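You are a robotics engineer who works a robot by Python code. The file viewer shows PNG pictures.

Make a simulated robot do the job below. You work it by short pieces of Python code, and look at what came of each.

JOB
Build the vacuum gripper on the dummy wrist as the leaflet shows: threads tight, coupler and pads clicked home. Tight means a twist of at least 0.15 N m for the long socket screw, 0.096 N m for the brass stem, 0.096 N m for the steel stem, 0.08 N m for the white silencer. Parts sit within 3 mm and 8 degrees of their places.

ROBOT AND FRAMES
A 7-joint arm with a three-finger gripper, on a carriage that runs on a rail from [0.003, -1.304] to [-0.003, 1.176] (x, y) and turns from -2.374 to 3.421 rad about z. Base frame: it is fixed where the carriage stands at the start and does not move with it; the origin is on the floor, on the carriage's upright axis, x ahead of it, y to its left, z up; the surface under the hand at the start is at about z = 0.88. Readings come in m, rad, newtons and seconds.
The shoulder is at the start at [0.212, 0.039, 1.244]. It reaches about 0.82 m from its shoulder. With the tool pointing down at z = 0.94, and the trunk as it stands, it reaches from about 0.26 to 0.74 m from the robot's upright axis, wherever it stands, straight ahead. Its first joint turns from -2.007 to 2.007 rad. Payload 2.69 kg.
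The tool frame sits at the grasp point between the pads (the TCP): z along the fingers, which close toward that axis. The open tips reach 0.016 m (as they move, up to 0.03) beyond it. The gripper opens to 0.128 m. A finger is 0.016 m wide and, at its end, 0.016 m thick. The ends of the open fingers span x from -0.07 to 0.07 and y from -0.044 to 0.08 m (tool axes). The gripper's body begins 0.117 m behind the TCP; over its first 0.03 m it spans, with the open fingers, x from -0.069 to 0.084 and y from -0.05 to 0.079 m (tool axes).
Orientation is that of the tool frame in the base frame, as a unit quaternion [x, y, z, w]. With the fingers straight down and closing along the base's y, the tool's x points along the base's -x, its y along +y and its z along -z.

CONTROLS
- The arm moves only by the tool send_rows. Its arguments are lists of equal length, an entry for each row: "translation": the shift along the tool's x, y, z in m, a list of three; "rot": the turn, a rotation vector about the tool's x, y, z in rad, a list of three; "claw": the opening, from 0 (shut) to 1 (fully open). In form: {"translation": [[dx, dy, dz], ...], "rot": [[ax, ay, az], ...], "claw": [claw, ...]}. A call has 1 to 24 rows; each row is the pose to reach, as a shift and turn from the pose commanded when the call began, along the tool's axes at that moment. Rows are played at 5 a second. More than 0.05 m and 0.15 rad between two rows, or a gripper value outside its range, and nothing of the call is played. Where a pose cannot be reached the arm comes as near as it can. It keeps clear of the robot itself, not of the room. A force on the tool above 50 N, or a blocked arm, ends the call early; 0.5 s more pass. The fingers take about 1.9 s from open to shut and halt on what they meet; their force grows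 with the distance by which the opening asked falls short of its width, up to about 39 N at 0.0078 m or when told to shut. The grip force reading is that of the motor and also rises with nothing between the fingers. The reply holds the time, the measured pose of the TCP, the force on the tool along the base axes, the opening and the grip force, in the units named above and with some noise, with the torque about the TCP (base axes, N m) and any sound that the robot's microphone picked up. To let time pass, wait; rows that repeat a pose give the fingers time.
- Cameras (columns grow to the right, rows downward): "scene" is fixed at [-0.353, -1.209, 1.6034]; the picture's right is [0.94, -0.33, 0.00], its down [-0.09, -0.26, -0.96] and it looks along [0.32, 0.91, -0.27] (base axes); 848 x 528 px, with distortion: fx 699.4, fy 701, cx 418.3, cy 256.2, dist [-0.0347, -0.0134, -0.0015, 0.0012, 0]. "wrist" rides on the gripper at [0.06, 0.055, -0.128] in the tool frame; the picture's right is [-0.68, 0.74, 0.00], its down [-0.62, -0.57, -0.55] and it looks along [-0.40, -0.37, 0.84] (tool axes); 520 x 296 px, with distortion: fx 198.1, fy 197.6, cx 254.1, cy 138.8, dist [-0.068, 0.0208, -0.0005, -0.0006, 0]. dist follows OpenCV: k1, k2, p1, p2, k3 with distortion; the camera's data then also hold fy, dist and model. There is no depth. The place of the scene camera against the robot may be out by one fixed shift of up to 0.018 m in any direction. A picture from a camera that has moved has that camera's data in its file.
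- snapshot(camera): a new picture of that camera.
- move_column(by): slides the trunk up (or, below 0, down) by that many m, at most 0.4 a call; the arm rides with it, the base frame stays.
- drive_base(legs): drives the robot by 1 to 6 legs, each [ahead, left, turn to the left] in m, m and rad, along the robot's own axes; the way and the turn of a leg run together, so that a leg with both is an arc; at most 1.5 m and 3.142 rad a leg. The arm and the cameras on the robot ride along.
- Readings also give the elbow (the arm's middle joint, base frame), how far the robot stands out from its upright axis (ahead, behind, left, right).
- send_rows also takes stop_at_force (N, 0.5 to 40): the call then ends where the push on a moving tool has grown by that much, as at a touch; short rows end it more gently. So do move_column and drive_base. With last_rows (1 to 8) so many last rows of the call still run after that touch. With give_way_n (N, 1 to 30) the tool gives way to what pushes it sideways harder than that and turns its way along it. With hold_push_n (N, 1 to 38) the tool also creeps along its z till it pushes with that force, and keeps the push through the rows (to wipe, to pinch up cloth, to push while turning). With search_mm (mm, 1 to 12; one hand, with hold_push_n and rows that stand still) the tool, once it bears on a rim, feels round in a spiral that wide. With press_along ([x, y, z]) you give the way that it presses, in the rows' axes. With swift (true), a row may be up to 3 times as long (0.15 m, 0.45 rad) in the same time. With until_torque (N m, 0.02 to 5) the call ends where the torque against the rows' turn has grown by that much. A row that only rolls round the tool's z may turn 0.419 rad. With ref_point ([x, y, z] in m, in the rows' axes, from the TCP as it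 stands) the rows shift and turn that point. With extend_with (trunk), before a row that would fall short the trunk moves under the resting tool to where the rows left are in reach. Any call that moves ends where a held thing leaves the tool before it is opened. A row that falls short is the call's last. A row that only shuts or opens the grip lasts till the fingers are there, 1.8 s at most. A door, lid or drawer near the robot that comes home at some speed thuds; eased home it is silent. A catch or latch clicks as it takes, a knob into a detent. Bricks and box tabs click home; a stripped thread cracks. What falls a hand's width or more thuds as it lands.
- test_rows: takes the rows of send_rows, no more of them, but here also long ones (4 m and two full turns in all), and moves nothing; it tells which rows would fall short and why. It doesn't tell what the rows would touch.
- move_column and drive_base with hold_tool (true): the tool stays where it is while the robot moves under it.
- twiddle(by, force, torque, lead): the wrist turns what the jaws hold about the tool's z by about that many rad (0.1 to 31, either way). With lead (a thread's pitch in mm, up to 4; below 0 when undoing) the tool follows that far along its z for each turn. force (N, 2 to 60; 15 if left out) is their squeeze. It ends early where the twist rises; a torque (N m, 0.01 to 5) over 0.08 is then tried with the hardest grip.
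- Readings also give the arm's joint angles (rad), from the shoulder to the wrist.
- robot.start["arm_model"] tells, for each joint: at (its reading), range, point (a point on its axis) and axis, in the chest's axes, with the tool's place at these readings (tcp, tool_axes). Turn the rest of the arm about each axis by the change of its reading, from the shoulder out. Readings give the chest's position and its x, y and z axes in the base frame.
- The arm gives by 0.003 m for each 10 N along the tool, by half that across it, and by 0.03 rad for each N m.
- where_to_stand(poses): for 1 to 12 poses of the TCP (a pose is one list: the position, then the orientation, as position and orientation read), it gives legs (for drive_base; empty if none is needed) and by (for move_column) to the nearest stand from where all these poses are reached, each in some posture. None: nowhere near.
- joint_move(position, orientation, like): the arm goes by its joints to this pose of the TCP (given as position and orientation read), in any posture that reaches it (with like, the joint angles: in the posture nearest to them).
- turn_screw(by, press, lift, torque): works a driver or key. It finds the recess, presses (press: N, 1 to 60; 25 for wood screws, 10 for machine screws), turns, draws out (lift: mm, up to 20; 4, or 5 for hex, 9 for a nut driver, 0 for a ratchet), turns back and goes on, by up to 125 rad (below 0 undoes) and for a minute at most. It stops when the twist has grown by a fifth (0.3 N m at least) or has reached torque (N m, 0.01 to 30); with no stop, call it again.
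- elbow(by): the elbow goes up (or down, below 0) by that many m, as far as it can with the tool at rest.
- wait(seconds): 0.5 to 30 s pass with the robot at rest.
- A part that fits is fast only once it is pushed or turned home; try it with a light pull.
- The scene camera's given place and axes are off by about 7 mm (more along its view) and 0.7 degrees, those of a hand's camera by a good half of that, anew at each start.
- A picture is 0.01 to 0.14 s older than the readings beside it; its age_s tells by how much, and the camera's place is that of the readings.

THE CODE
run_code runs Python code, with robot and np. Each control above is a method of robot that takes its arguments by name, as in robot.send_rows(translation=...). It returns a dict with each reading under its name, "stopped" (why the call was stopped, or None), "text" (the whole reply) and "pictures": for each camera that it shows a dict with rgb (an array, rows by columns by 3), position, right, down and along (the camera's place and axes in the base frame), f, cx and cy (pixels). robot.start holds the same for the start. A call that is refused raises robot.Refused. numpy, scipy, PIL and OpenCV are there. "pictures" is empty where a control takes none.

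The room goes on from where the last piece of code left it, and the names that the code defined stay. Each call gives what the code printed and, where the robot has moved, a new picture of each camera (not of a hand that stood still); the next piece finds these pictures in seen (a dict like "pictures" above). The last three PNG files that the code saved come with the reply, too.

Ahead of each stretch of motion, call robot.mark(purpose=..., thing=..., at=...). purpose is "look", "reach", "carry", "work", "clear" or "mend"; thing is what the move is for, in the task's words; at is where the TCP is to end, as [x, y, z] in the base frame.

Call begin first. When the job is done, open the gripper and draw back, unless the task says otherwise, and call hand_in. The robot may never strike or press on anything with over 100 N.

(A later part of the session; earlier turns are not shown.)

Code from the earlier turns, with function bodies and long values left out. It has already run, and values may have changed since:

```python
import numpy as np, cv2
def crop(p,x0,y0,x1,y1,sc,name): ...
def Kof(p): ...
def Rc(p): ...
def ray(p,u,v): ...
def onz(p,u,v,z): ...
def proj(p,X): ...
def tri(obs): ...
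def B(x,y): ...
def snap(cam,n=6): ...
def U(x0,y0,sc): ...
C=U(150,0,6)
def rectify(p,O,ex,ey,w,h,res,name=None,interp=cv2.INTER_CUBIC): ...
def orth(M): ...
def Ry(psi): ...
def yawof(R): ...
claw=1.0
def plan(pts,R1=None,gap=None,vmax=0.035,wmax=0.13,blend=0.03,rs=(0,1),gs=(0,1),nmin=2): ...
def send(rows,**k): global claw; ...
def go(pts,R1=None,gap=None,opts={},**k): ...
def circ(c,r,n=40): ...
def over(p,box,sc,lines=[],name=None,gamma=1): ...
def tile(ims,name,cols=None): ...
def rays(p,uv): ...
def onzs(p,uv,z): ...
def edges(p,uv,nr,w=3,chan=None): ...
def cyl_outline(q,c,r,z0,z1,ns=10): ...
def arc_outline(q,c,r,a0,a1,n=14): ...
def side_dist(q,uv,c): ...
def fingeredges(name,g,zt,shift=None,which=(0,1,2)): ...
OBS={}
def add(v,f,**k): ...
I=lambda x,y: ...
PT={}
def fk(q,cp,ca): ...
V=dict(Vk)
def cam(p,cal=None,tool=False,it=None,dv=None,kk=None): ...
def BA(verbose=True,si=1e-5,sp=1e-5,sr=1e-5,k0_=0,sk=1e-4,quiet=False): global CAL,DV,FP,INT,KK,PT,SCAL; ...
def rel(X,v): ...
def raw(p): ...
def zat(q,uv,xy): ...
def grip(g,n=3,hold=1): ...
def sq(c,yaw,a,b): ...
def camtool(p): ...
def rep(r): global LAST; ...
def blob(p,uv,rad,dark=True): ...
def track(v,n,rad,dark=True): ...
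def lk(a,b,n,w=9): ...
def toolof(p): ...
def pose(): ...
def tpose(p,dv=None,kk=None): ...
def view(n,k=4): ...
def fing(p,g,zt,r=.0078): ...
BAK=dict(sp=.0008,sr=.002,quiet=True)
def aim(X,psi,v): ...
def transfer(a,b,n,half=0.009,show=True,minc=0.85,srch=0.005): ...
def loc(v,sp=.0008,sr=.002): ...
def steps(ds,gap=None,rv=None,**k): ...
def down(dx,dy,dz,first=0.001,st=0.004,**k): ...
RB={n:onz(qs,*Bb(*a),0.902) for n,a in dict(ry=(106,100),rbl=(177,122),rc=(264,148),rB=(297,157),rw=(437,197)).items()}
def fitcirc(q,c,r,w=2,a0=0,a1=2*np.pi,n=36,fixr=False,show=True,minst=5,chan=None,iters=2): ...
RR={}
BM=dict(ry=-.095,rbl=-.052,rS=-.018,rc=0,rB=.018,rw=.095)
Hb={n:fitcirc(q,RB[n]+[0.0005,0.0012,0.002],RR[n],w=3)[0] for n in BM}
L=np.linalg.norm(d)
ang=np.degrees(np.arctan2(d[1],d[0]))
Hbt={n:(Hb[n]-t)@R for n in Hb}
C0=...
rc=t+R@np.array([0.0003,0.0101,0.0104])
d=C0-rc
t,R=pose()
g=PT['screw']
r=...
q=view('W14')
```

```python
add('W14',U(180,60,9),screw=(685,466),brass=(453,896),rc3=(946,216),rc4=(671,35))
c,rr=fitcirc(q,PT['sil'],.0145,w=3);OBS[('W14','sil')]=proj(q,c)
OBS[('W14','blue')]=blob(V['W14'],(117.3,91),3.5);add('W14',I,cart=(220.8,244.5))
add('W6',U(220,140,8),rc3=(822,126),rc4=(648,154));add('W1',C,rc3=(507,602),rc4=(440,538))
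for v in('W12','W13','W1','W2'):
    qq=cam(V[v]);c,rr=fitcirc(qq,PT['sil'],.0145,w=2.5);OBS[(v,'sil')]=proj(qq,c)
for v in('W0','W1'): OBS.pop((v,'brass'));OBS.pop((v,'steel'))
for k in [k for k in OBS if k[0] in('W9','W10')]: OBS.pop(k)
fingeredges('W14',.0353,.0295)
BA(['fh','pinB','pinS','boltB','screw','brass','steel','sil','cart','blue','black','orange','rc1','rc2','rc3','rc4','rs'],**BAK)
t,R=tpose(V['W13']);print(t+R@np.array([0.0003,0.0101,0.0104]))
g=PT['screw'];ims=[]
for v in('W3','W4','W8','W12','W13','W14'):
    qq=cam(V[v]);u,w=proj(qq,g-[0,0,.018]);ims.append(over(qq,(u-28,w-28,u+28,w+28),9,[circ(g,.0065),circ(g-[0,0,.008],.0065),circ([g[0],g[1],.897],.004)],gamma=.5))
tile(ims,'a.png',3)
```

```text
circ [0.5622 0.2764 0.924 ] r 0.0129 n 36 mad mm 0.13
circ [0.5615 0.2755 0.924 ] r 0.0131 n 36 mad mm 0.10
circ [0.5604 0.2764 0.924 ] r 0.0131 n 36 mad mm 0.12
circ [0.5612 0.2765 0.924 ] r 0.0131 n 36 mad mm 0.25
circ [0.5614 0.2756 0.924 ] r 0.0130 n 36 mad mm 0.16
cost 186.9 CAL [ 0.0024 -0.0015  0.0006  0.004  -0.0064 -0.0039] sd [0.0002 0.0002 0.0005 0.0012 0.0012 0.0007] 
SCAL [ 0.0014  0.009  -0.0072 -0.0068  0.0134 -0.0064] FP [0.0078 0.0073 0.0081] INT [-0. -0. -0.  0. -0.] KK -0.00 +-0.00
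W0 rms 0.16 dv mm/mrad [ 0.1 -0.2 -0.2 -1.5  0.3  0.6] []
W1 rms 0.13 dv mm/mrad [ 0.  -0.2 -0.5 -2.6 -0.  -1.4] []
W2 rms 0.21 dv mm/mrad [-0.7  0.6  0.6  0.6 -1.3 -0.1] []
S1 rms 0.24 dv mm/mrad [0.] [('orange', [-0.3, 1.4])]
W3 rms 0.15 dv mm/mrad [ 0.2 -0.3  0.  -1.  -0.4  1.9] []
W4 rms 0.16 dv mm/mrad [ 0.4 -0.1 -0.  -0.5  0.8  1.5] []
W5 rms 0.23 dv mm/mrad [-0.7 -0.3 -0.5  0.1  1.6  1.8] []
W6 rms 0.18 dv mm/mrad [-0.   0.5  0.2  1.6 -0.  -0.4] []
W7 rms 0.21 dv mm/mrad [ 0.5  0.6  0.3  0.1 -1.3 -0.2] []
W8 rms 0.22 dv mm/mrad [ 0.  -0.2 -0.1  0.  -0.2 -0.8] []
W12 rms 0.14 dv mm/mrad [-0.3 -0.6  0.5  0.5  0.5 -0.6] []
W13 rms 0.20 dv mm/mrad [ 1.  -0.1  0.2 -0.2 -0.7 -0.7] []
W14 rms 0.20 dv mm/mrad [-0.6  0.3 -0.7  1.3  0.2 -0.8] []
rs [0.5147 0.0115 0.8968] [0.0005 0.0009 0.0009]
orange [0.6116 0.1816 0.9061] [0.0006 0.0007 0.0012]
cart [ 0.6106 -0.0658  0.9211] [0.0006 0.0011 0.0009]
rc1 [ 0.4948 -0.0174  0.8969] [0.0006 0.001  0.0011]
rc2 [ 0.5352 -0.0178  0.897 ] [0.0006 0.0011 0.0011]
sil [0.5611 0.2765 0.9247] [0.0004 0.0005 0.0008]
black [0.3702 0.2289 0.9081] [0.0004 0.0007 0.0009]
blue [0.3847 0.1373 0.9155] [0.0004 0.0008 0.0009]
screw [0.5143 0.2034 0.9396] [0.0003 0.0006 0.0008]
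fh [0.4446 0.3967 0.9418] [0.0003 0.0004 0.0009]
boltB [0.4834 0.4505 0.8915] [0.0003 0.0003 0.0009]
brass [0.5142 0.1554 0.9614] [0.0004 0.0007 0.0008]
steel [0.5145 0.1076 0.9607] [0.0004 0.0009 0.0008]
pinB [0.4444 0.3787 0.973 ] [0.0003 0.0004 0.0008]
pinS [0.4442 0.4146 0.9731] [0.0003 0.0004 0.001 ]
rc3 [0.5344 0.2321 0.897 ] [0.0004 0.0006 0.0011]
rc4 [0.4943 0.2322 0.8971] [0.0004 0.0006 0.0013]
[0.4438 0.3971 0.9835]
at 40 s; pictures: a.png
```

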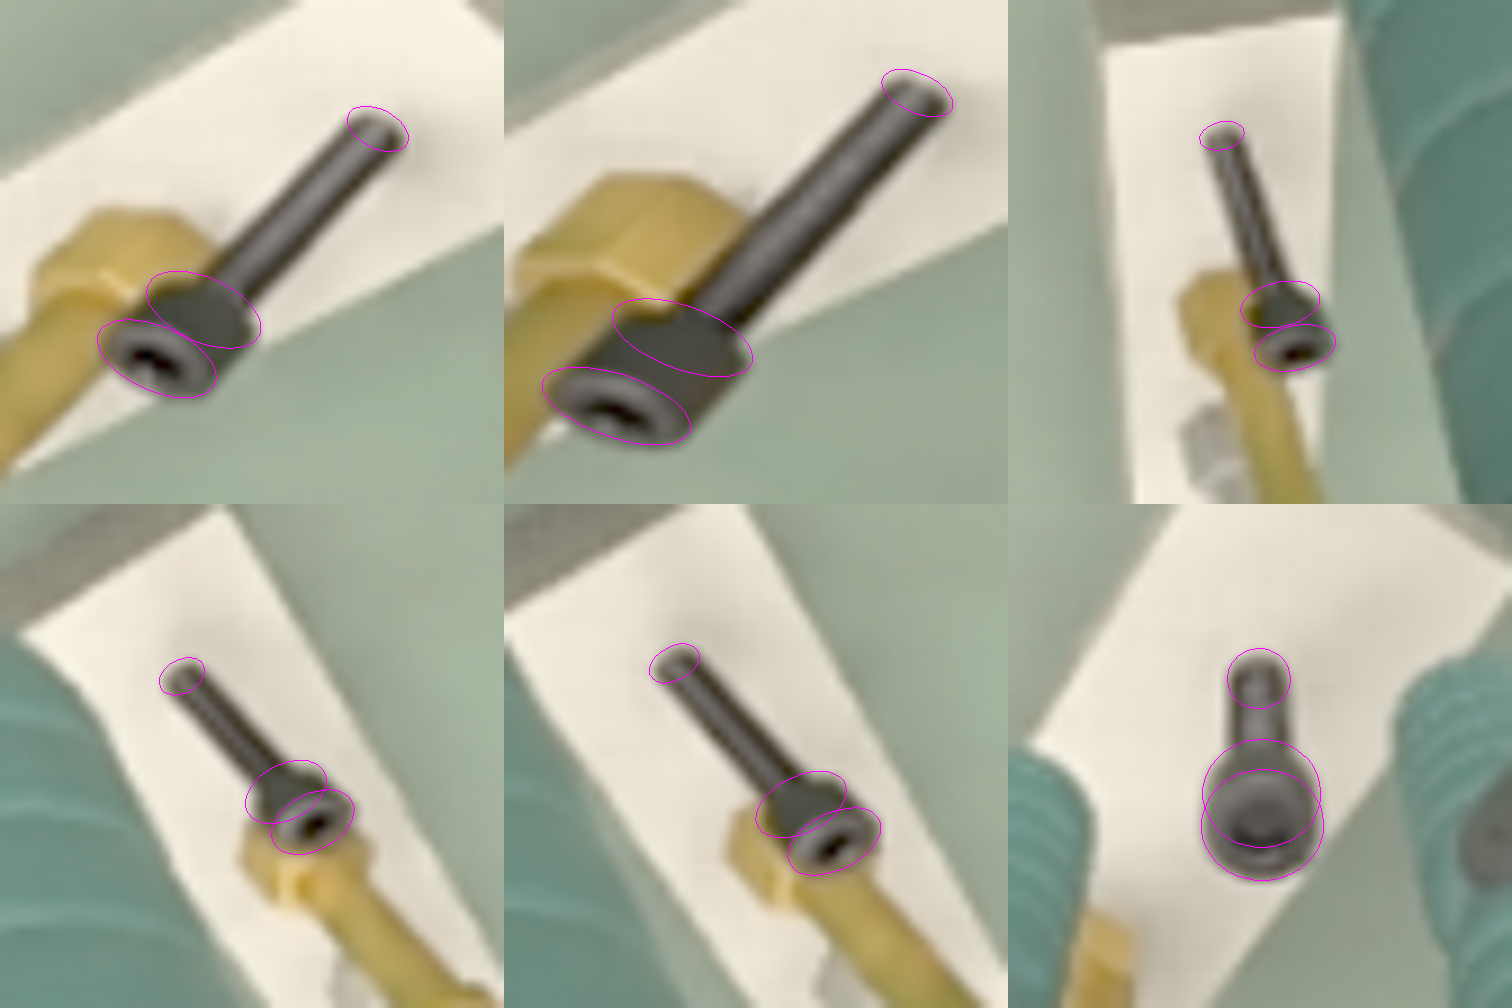

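```python
tg=np.array([0.5143,0.2034,0.960]);X,Rr=aim(tg,-15.2,'W14')
robot.mark(purpose="reach",thing="long socket screw",at=tg.tolist())
r=go([X],Rr,0.026,vmax=0.012)
q=view('W15')
for n in('sil','blue','rc3','rc4','screw'): transfer('W14','W15',n,half=0.018 if n=='sil' else .008)
t,R=loc('W15');print(tg-t)
q=cam(V['W15']);g=PT['screw']
over(q,(200,70,310,170),12,[circ(g,.0065),circ(g-[0,0,.008],.0065),PT['brass']]+fing(q,r['finger_gap'],.029),'a.png',gamma=.6)
```

```text
t 40.8 pos [0.5134 0.2022 0.961 ] ypr [-15.21   0.04   0.08] F [-0.1, 1.3, -0.5] T [0.04, 0.0, 0.01] gap 0.0252 gf 0.0 stop None q [-0.11, 0.621, 0.773, 1.995, -0.106, 0.435, -0.367]
sil c 0.99 d [ 0.0004 -0.0002] ok
blue c 0.99 d [-0.0004 -0.0014] ok
rc3 c 0.99 d [ 0.     -0.0004] ok
rc4 c 0.99 d [ 0.     -0.0006] ok
screw c 0.90 d [ 0.     -0.0008] ok
W15 n 5 dv [ 0.1  0.4 -0.9 -0.1 -0.2 -1.5] rms 0.11 tool [0.5135 0.2026 0.9601] [-15.29   0.03   0.07]
[ 0.0008  0.0008 -0.0001]
at 41 s; pictures: scene, wrist, a.png
```

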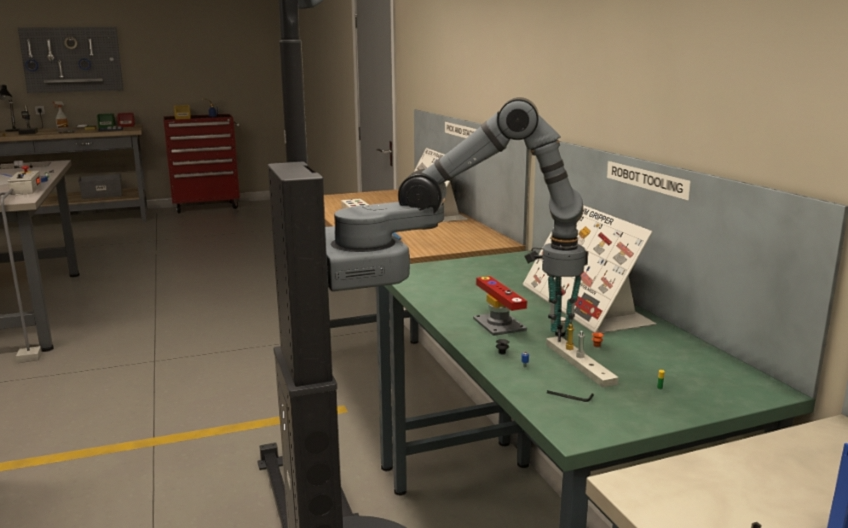

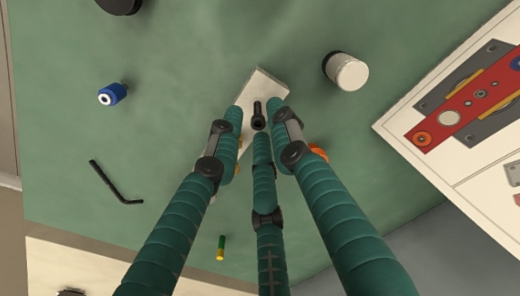

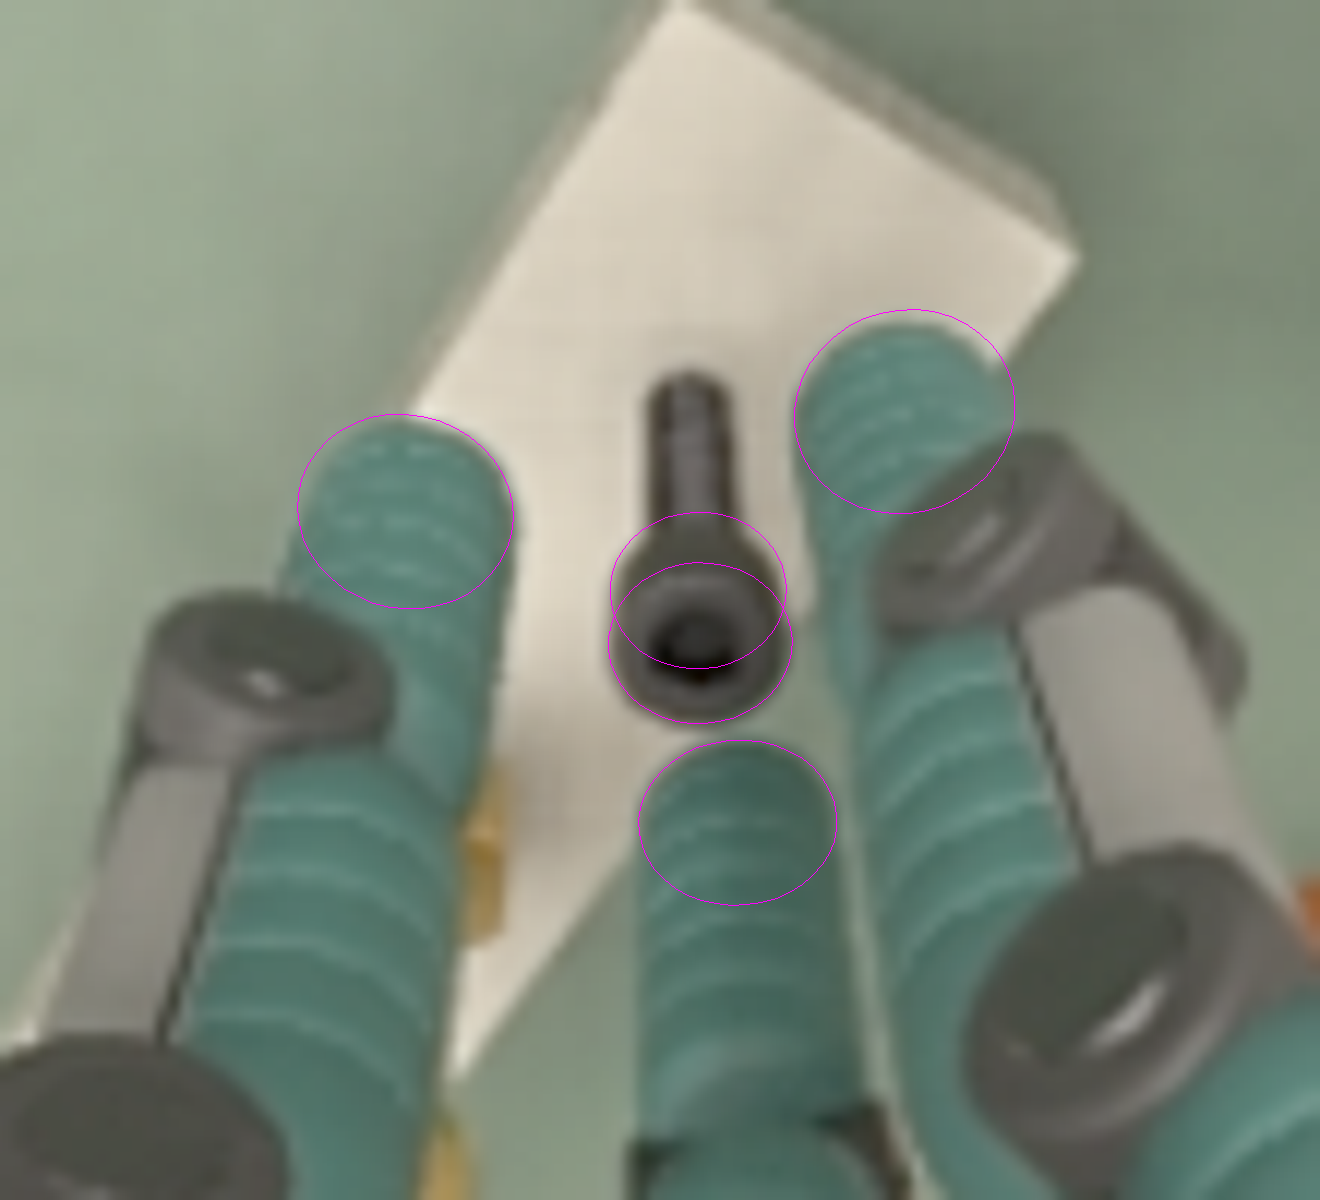

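```python
def grip(g,n=3,hold=1,d=(0,0,0)):
    cl=list(np.linspace(claw,g/0.128,n+1)[1:])+[g/0.128]*hold;Ra=pose()[1]
    return send(dict(translation=[(np.array(d,float)@Ra).tolist()]*len(cl),rot=[[0,0,0]]*len(cl),claw=[float(c) for c in cl]))
r=grip(0.004,4,1,d=(0.0008,0.0008,-0.0005))
q=view('W16')
for n in('sil','blue','rc3','rc4'): transfer('W15','W16',n,half=0.018 if n=='sil' else .008)
t,R=loc('W16');q=cam(V['W16']);g=PT['screw'];print((g-t)@R)
over(q,(200,70,310,170),12,[circ(g,.0065),circ(g-[0,0,.008],.0065),circ([g[0],g[1],.897],.004)]+fing(q,r['finger_gap'],.027),'a.png',gamma=.6)
```

```text
t 42.5 pos [0.5158 0.2032 0.9603] ypr [-15.25  -0.04  -0.05] F [-0.2, -0.2, 0.0] T [0.0, -0.02, 0.0] gap 0.0126 gf 34.4 stop None q [-0.112, 0.62, 0.775, 1.991, -0.106, 0.436, -0.365]
   >> mean force: [0.21, -0.08, 0.55]
sil c 0.99 d [ 0.0012 -0.0004] ok
blue c 0.99 d [ 0.0008 -0.001 ] ok
rc3 c 1.00 d [ 0.001  -0.0002] ok
rc4 c 0.99 d [ 0.0012 -0.0006] ok
W16 n 4 dv [-1.   0.4 -0.4  0.3 -0.4 -0.7] rms 0.13 tool [0.5148 0.2036 0.9599] [-15.29  -0.07  -0.03]
[ 0.0004 -0.0002  0.0203]
at 43 s; pictures: scene, wrist, a.png
```

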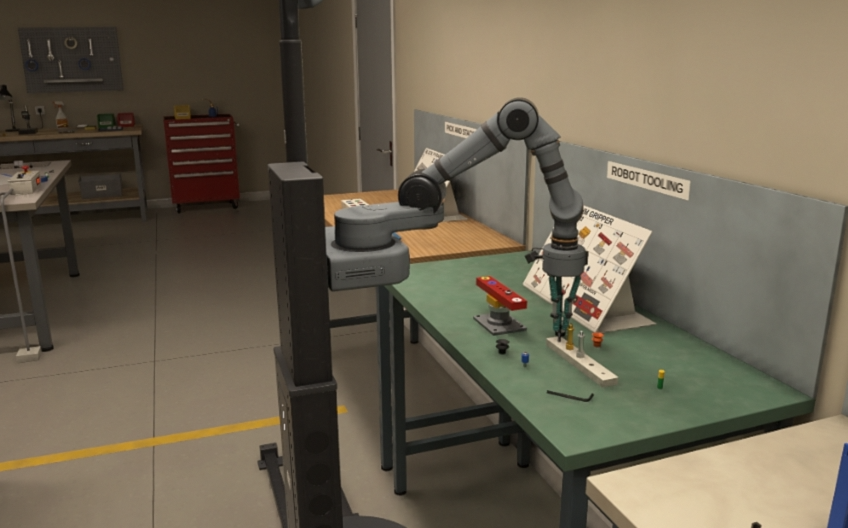

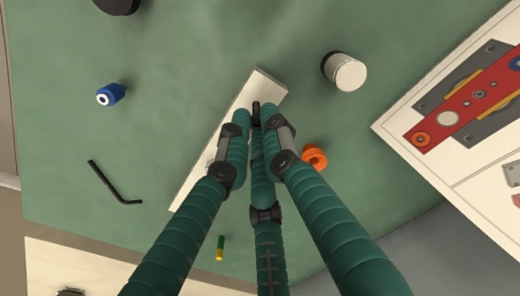

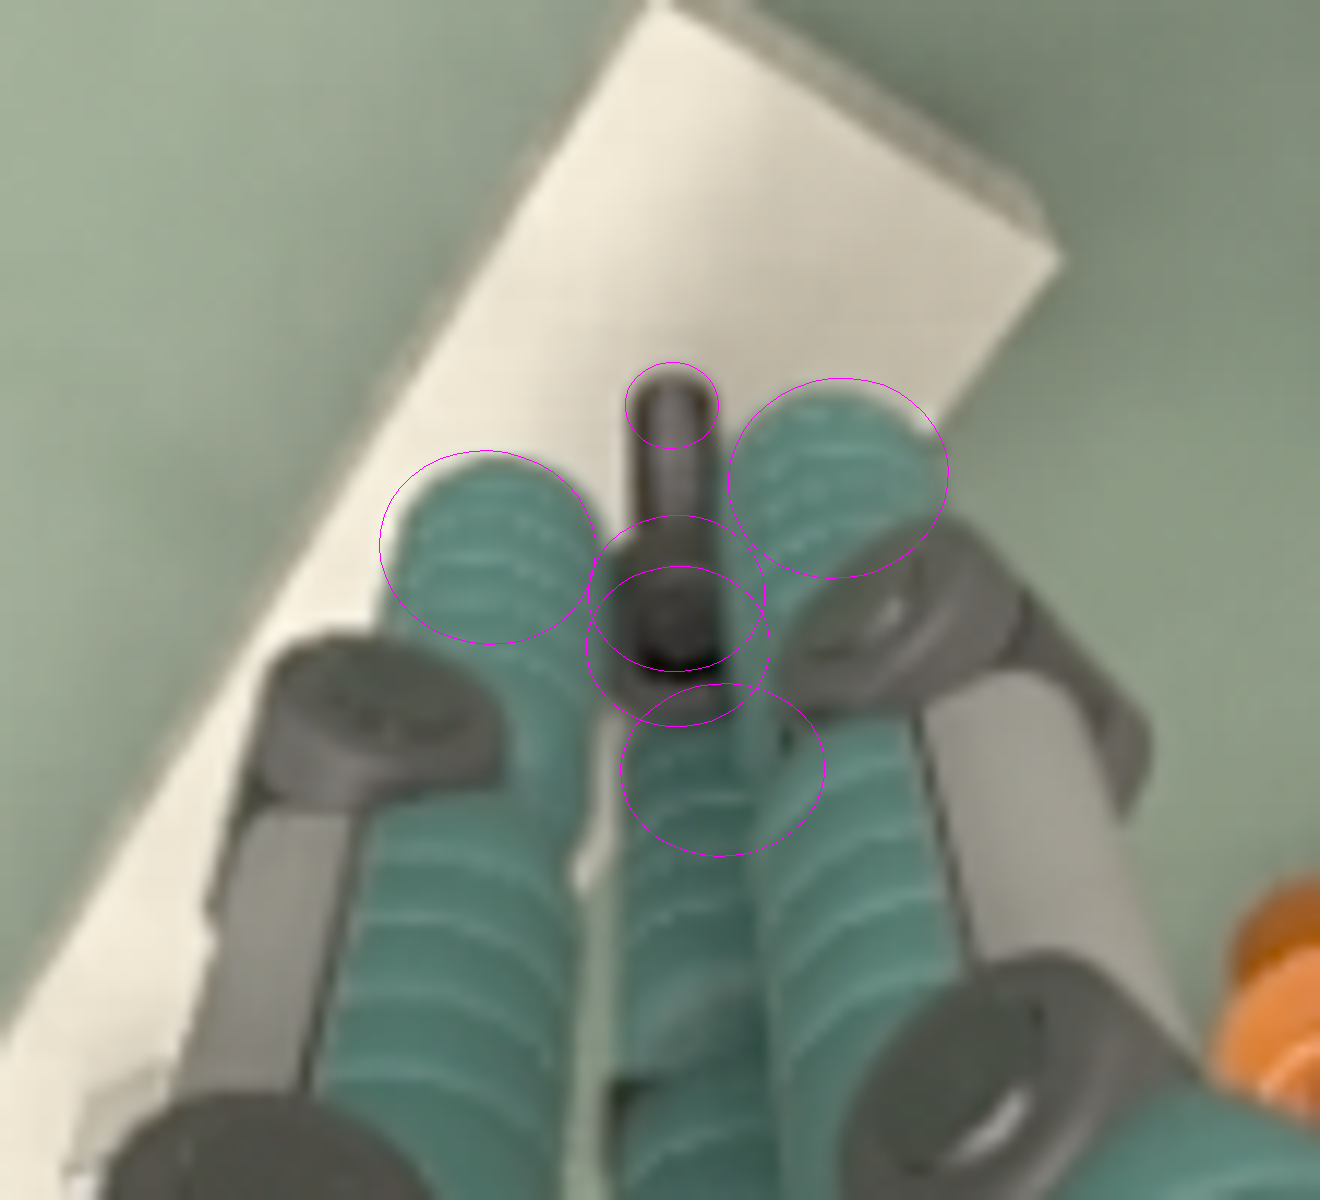

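```python
t,R=pose();C0=np.array([0.4442,0.3968,0.9836])
robot.mark(purpose="carry",thing="long socket screw",at=[C0[0],C0[1],1.02])
r=go([[t[0],t[1],1.10],[C0[0],C0[1],1.10],[C0[0],C0[1],1.072]],-15.2,blend=0.06,vmax=0.028)
q=view('W17');t,R=tpose(q)
BM=dict(ry=.095,rbl=.052,rS=.018,rc=0,rB=-.018,rw=-.095)
over(q,(170,30,320,170),10,[circ(C0+[0,BM[n],0],RR[n]) for n in BM]+[t+circ([0,0,z],.0035)@R.T for z in(.078,)],'a.png',gamma=.6)
S2=snap('scene');crop(S2,470,230,540,320,12,'b.png')
```

```text
t 46.2 pos [0.4439 0.3959 1.0724] ypr [-15.25   0.03   0.02] F [0.5, -0.3, -1.6] T [0.02, 0.02, -0.06] gap 0.0126 gf 34.9 stop None q [-0.461, 0.578, 0.218, 2.396, -0.154, 0.613, -0.017]
at 46 s; pictures: scene, wrist, a.png, b.png
```

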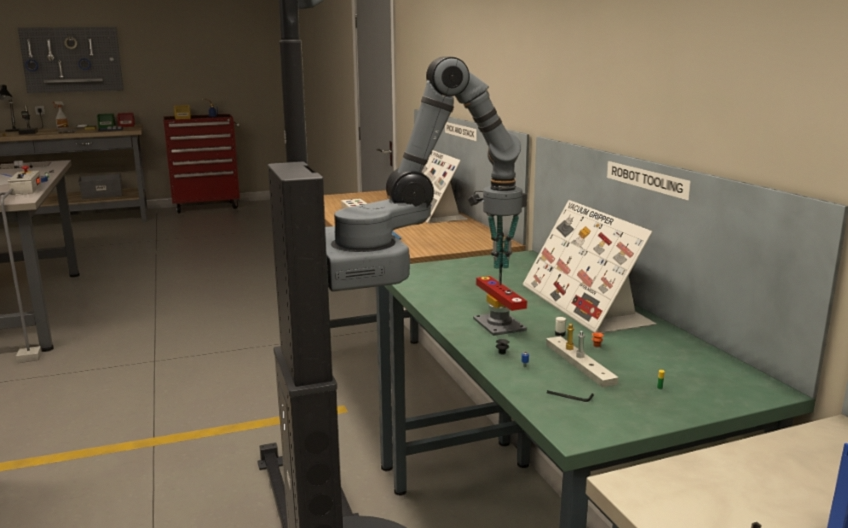

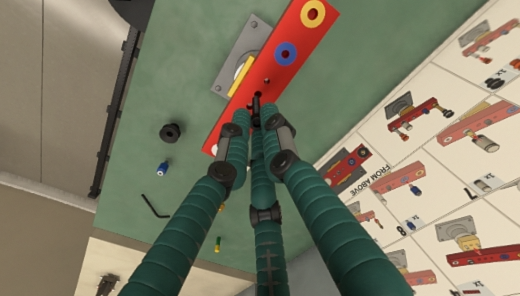

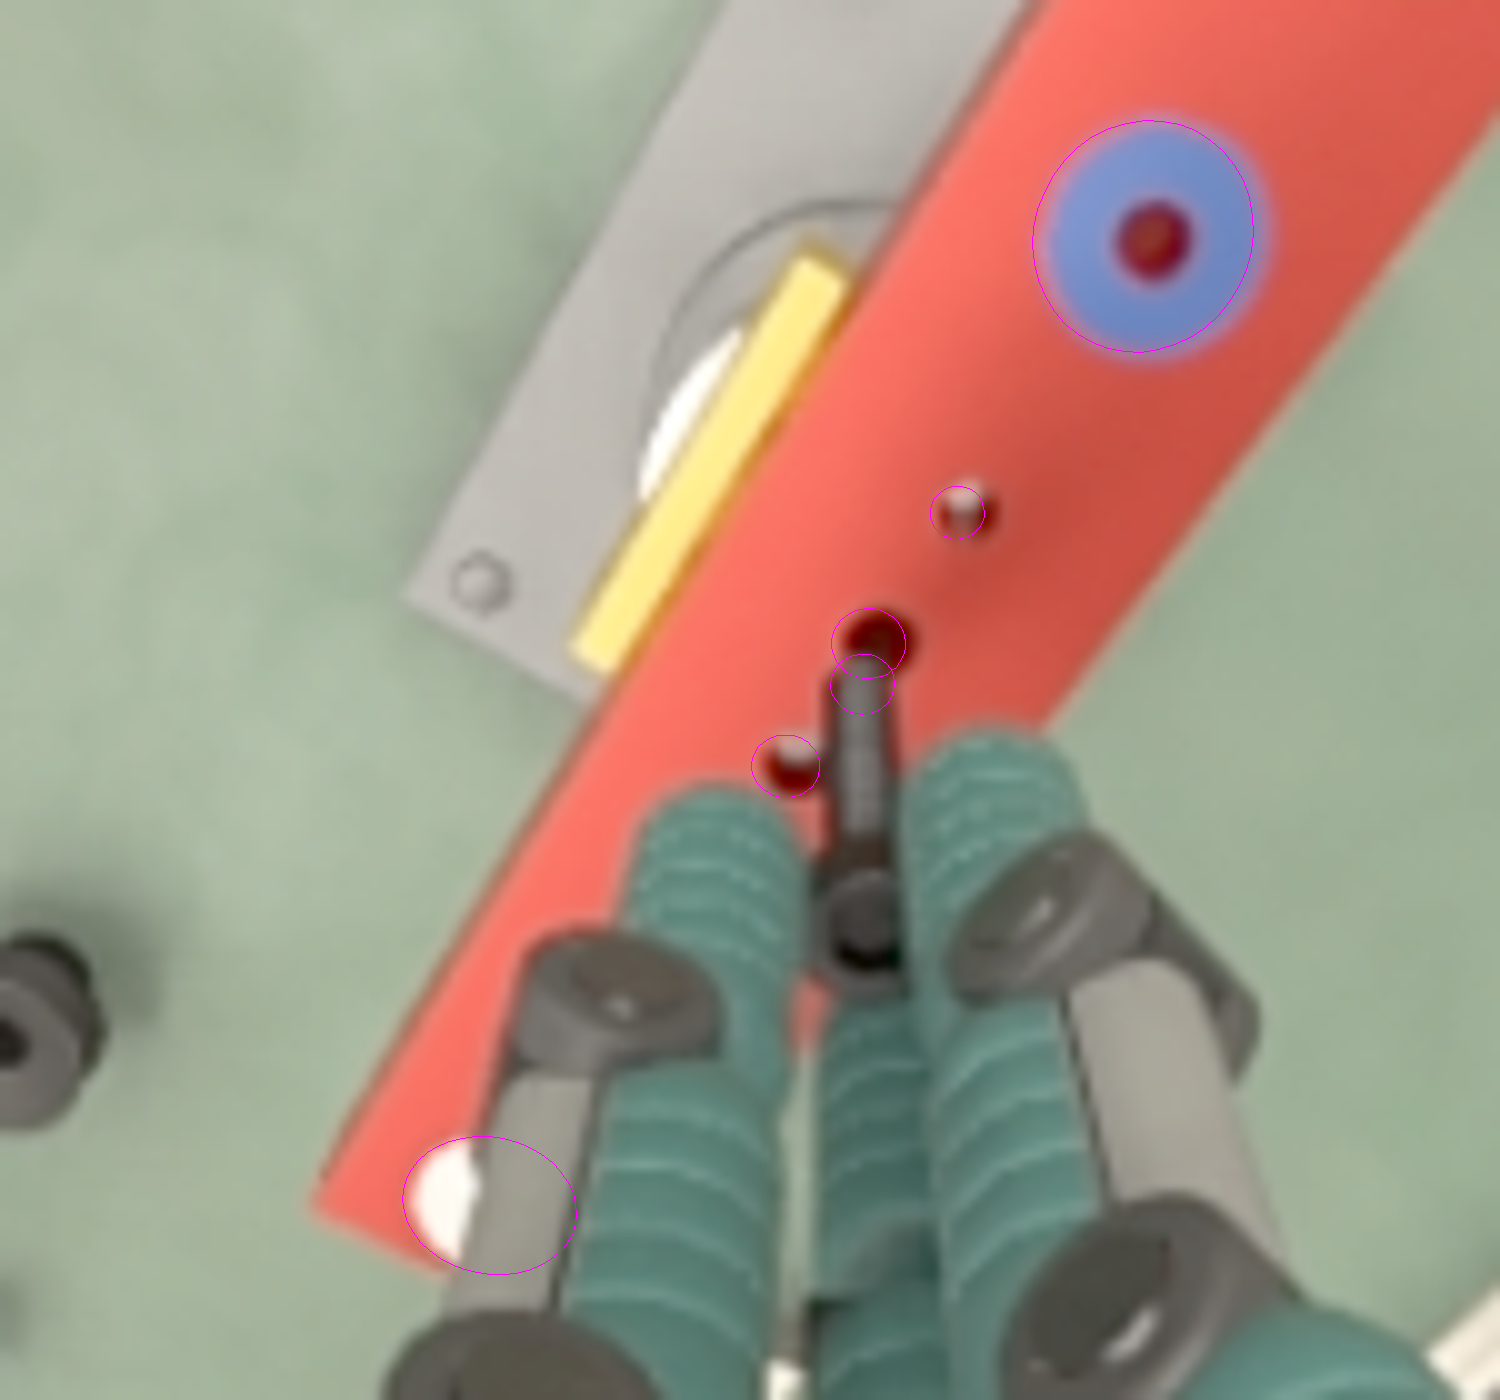

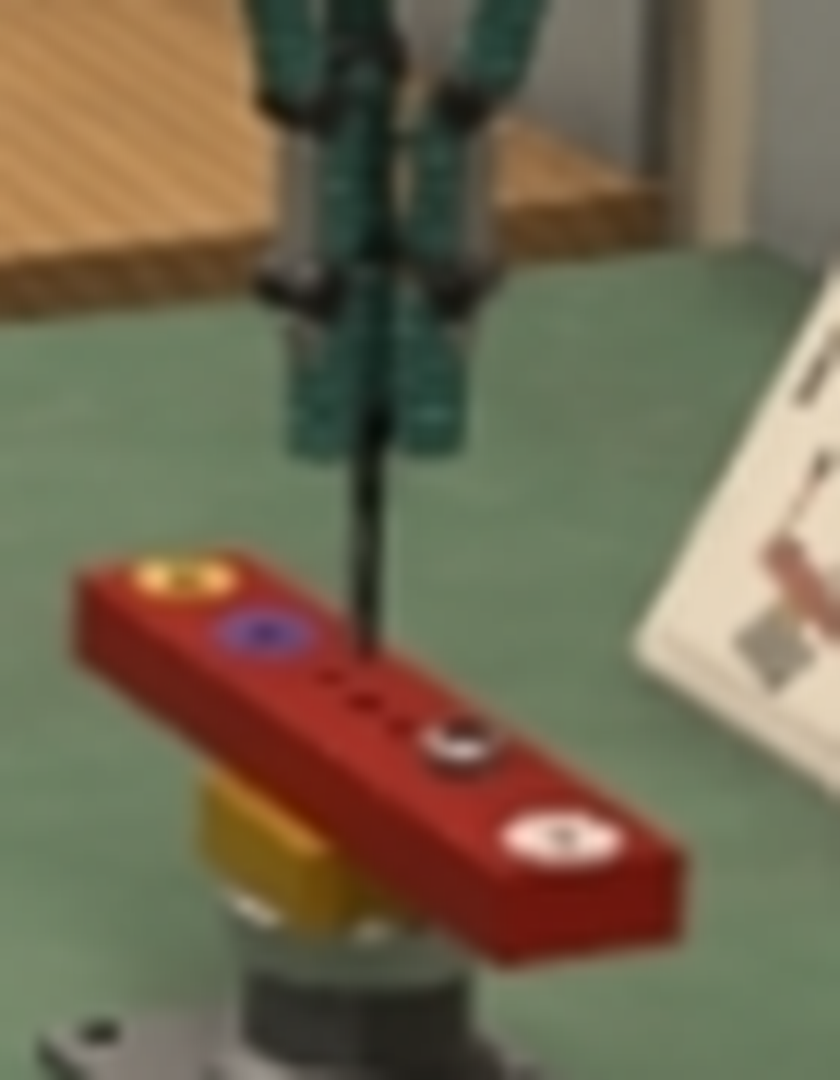

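```python
for n in BM: PT[n]=C0+[0,BM[n],0]
def barobs(v,ns):
    q=cam(V[v])
    for n in ns:
        c,_=fitcirc(q,PT[n],RR[n],w=2.5);OBS[(v,n)]=proj(q,c)
barobs('W17',['ry','rbl']);add('W17',U(170,30,10),rc=(879,641),rS=(967,512),boltF=(482,583),pF=(401,597))
t,R=loc('W17');tip=t+R@[0,0,.078];d=C0-tip;print(tip,d)
q=cam(V['W17']);print(onz(q,*OBS[('W17','rc')],C0[2]))
if np.linalg.norm(d[:2])<0.003:
    r=down(d[0],d[1],0.058,first=0.003,st=0.004,stop_at_force=3)
    q=view('W18');t,R=tpose(q)
    over(q,(170,30,320,170),10,[circ(C0+[0,BM[n],0],RR[n]) for n in BM]+[t+circ([0,0,z],.0065)@R.T for z in(.0203,)],'a.png',gamma=.6)
```

```text
circ [0.4453 0.4922 0.9836] r 0.0117 n 30 mad mm 0.07
circ [0.4454 0.4493 0.9836] r 0.0116 n 36 mad mm 0.08
W17 n 6 dv [-0.9 -0.5  0.3 -0.7 -0.9  2.4] rms 0.16 tool [0.4429 0.3954 1.0727] [-15.11  -0.02  -0.02]
[0.443  0.3954 0.9947] [ 0.0012  0.0014 -0.0111]
[0.4442 0.3971 0.9836]
t 50.0 pos [0.4438 0.397  1.016 ] ypr [-15.32   0.05  -0.08] F [-0.5, -3.7, 0.6] T [-0.07, -0.03, -0.02] gap 0.0126 gf 34.2 stop stopped in row 15: the force on the tool changed by as much as was asked; the commanded pose now lies on the row's line, as far along as the tool got q [-0.489, 0.611, 0.426, 2.44, -0.082, 0.319, 0.058]
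   >> stopped in row 15: the force on the tool changed by as much as was asked; the commanded pose now lies on the row's line, as far along as the tool got
at 50 s; pictures: scene, wrist, a.png
```

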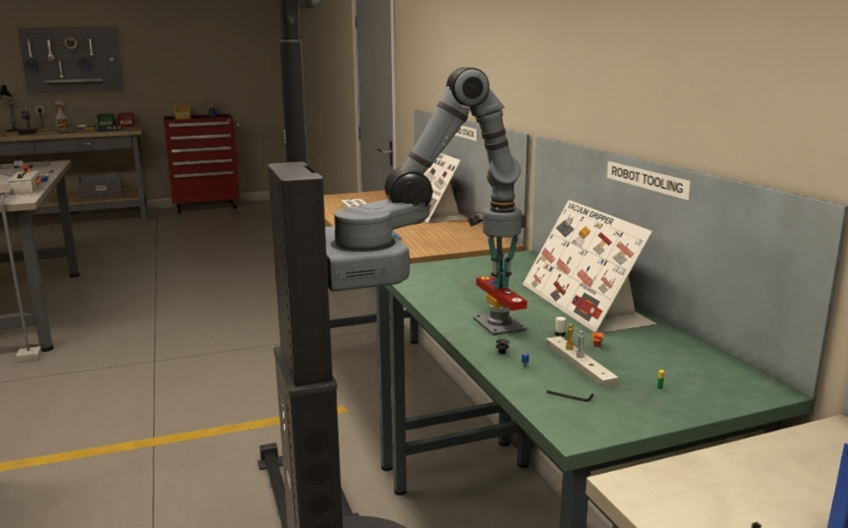

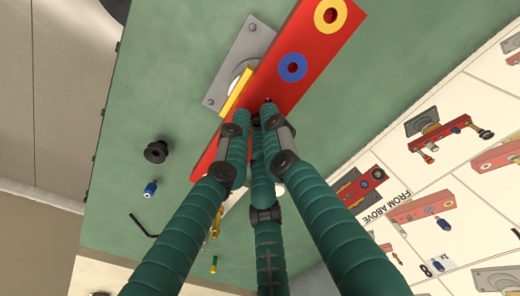

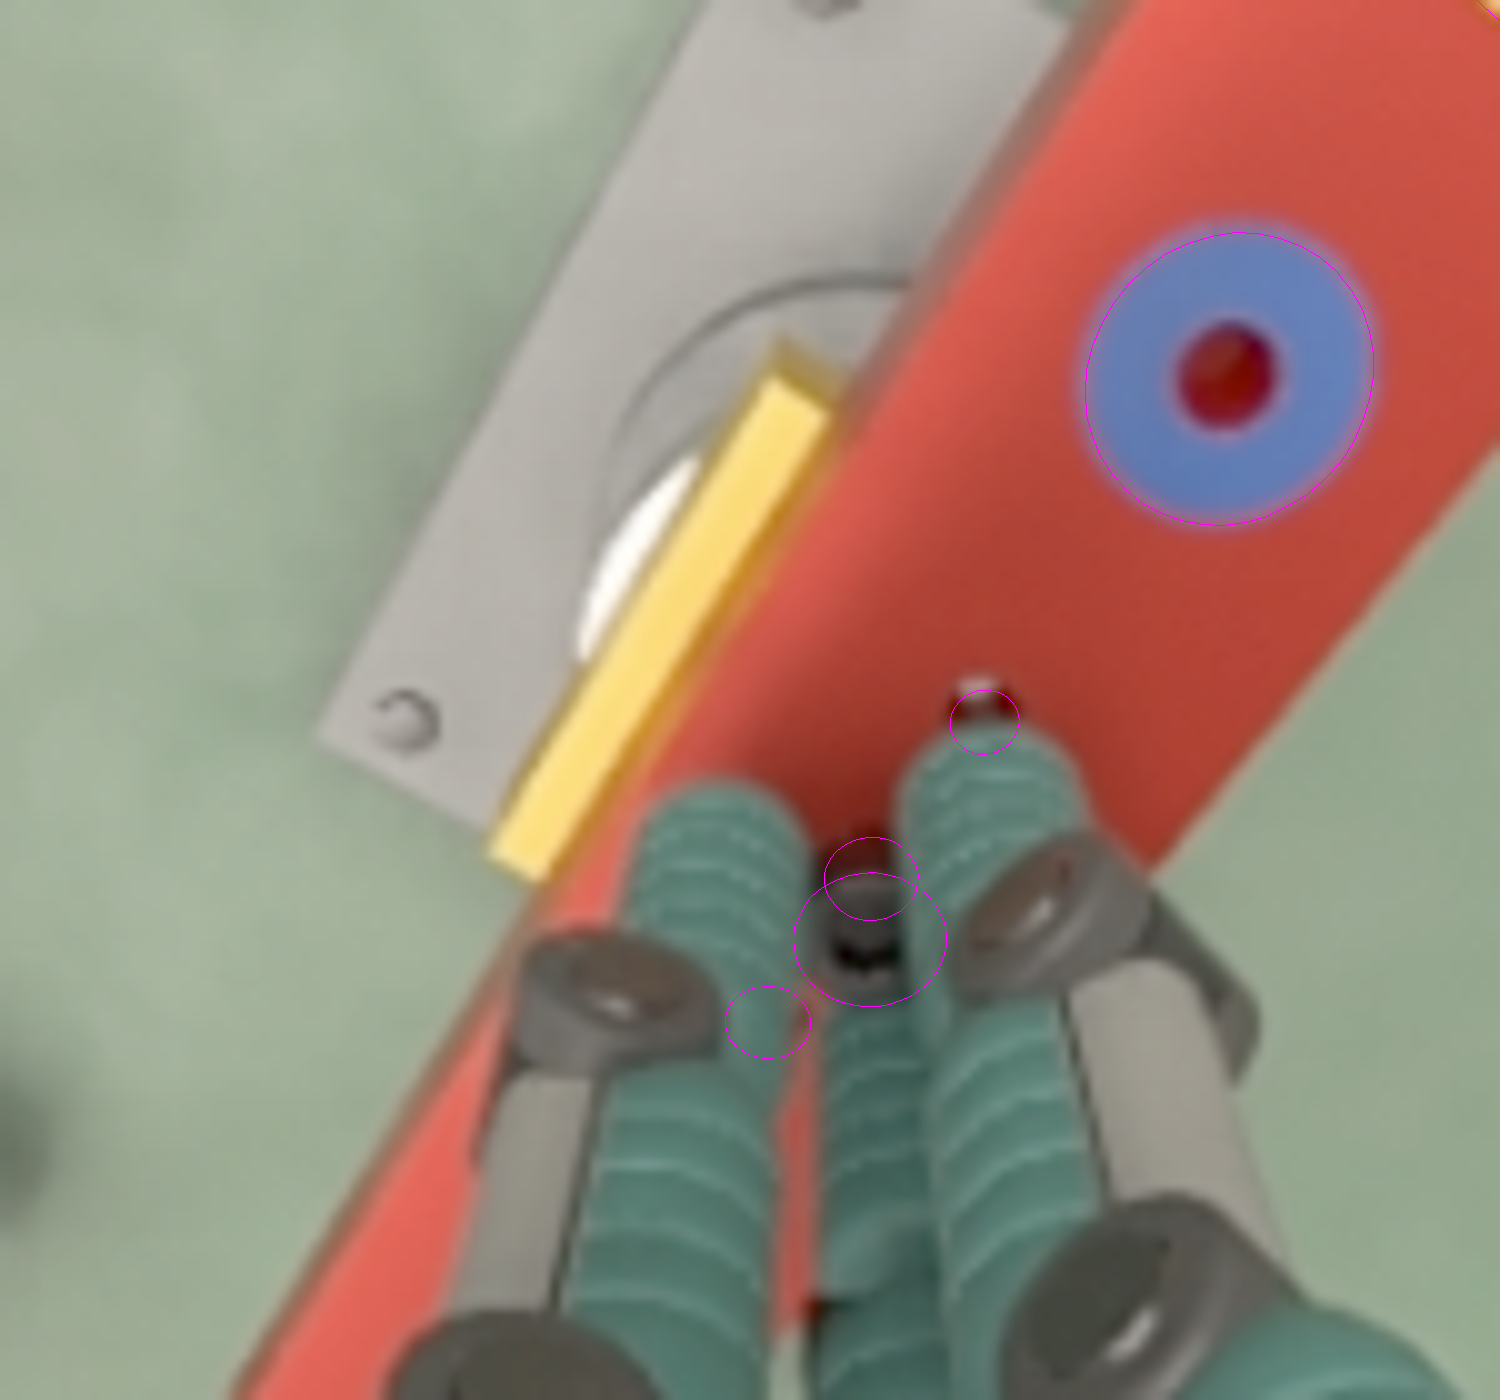

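```python
barobs('W18',['ry','rbl']);add('W18',U(170,30,10),boltF=(407,723),pF=(314,738))
t,R=loc('W18')
robot.mark(purpose="work",thing="long socket screw",at=[C0[0],C0[1],1.012])
r=steps([[0,-0.0006,-0.0007]]*3)
```

```text
circ [0.4438 0.492  0.9836] r 0.0116 n 28 mad mm 0.05
circ [0.4438 0.4491 0.9836] r 0.0116 n 36 mad mm 0.07
W18 n 4 dv [ 0.6 -0.2  0.2 -1.2 -1.5  2.2] rms 0.14 tool [0.4443 0.3968 1.0162] [-15.2   -0.03  -0.15]
t 50.7 pos [0.4438 0.3969 1.016 ] ypr [-15.24   0.04  -0.06] F [0.7, 0.1, 0.3] T [0.0, -0.01, 0.02] gap 0.0126 gf 34.5 stop None q [-0.487, 0.611, 0.424, 2.442, -0.077, 0.319, 0.052]
   >> mean force: [0.02, -1.09, -0.1]
at 51 s; pictures: scene, wrist
```

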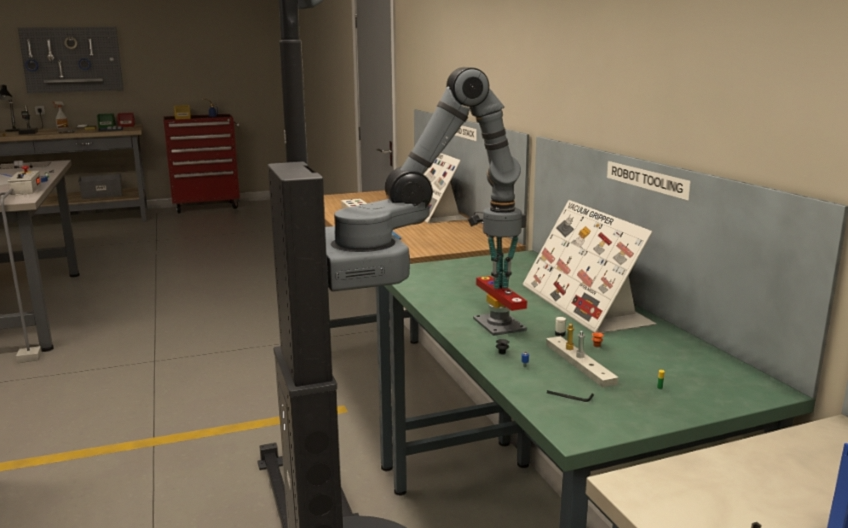

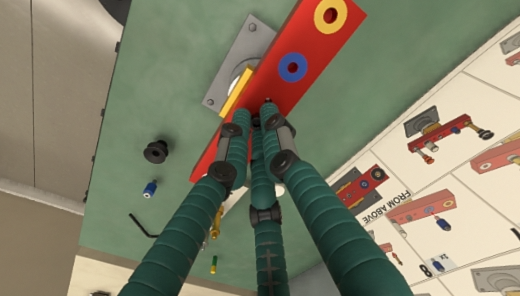

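```python
r=steps([[0,0,-0.0012]]*3)
```

```text
t 51.4 pos [0.4438 0.397  1.016 ] ypr [-15.24   0.02   0.  ] F [-0.2, 0.1, 3.5] T [-0.05, 0.01, -0.02] gap 0.0126 gf 34.0 stop None q [-0.485, 0.609, 0.426, 2.442, -0.077, 0.318, 0.051]
   >> mean force: [0.04, -0.47, 3.45]
at 51 s; pictures: scene, wrist
```

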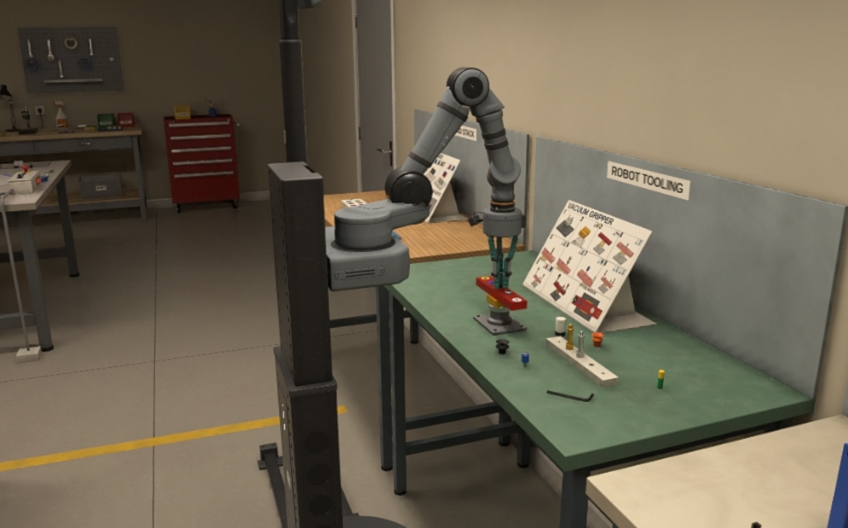

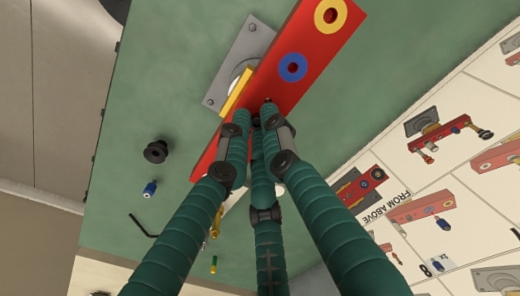

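```python
def twid(**k):
    global claw
    r=robot.twiddle(**k);rep(r);claw=r['finger_gap']/0.128;return r
r=twid(by=12.5,force=15,torque=0.22,lead=1.0)
q=view('W19');t,R=tpose(q)
over(q,(170,30,320,170),10,[circ(C0+[0,BM[n],0],RR[n]) for n in BM]+[circ(C0+[0,0,z],.0065) for z in(.008,)],'a.png',gamma=.6)
```

```text
t 81.2 pos [0.4447 0.3971 1.0136] ypr [-11.81   0.3   -0.39] F [0.0, -0.3, 0.1] T [-0.01, -0.01, 0.0] gap 0.0194 gf 0.1 stop None q [-0.396, 0.464, 0.424, 2.47, -0.091, 0.291, 0.075]
   >> mean force: [0.58, 0.05, 0.28]
   >> fingers rolled: 12.497
   >> strokes: 6
at 81 s; pictures: scene, wrist, a.png
```

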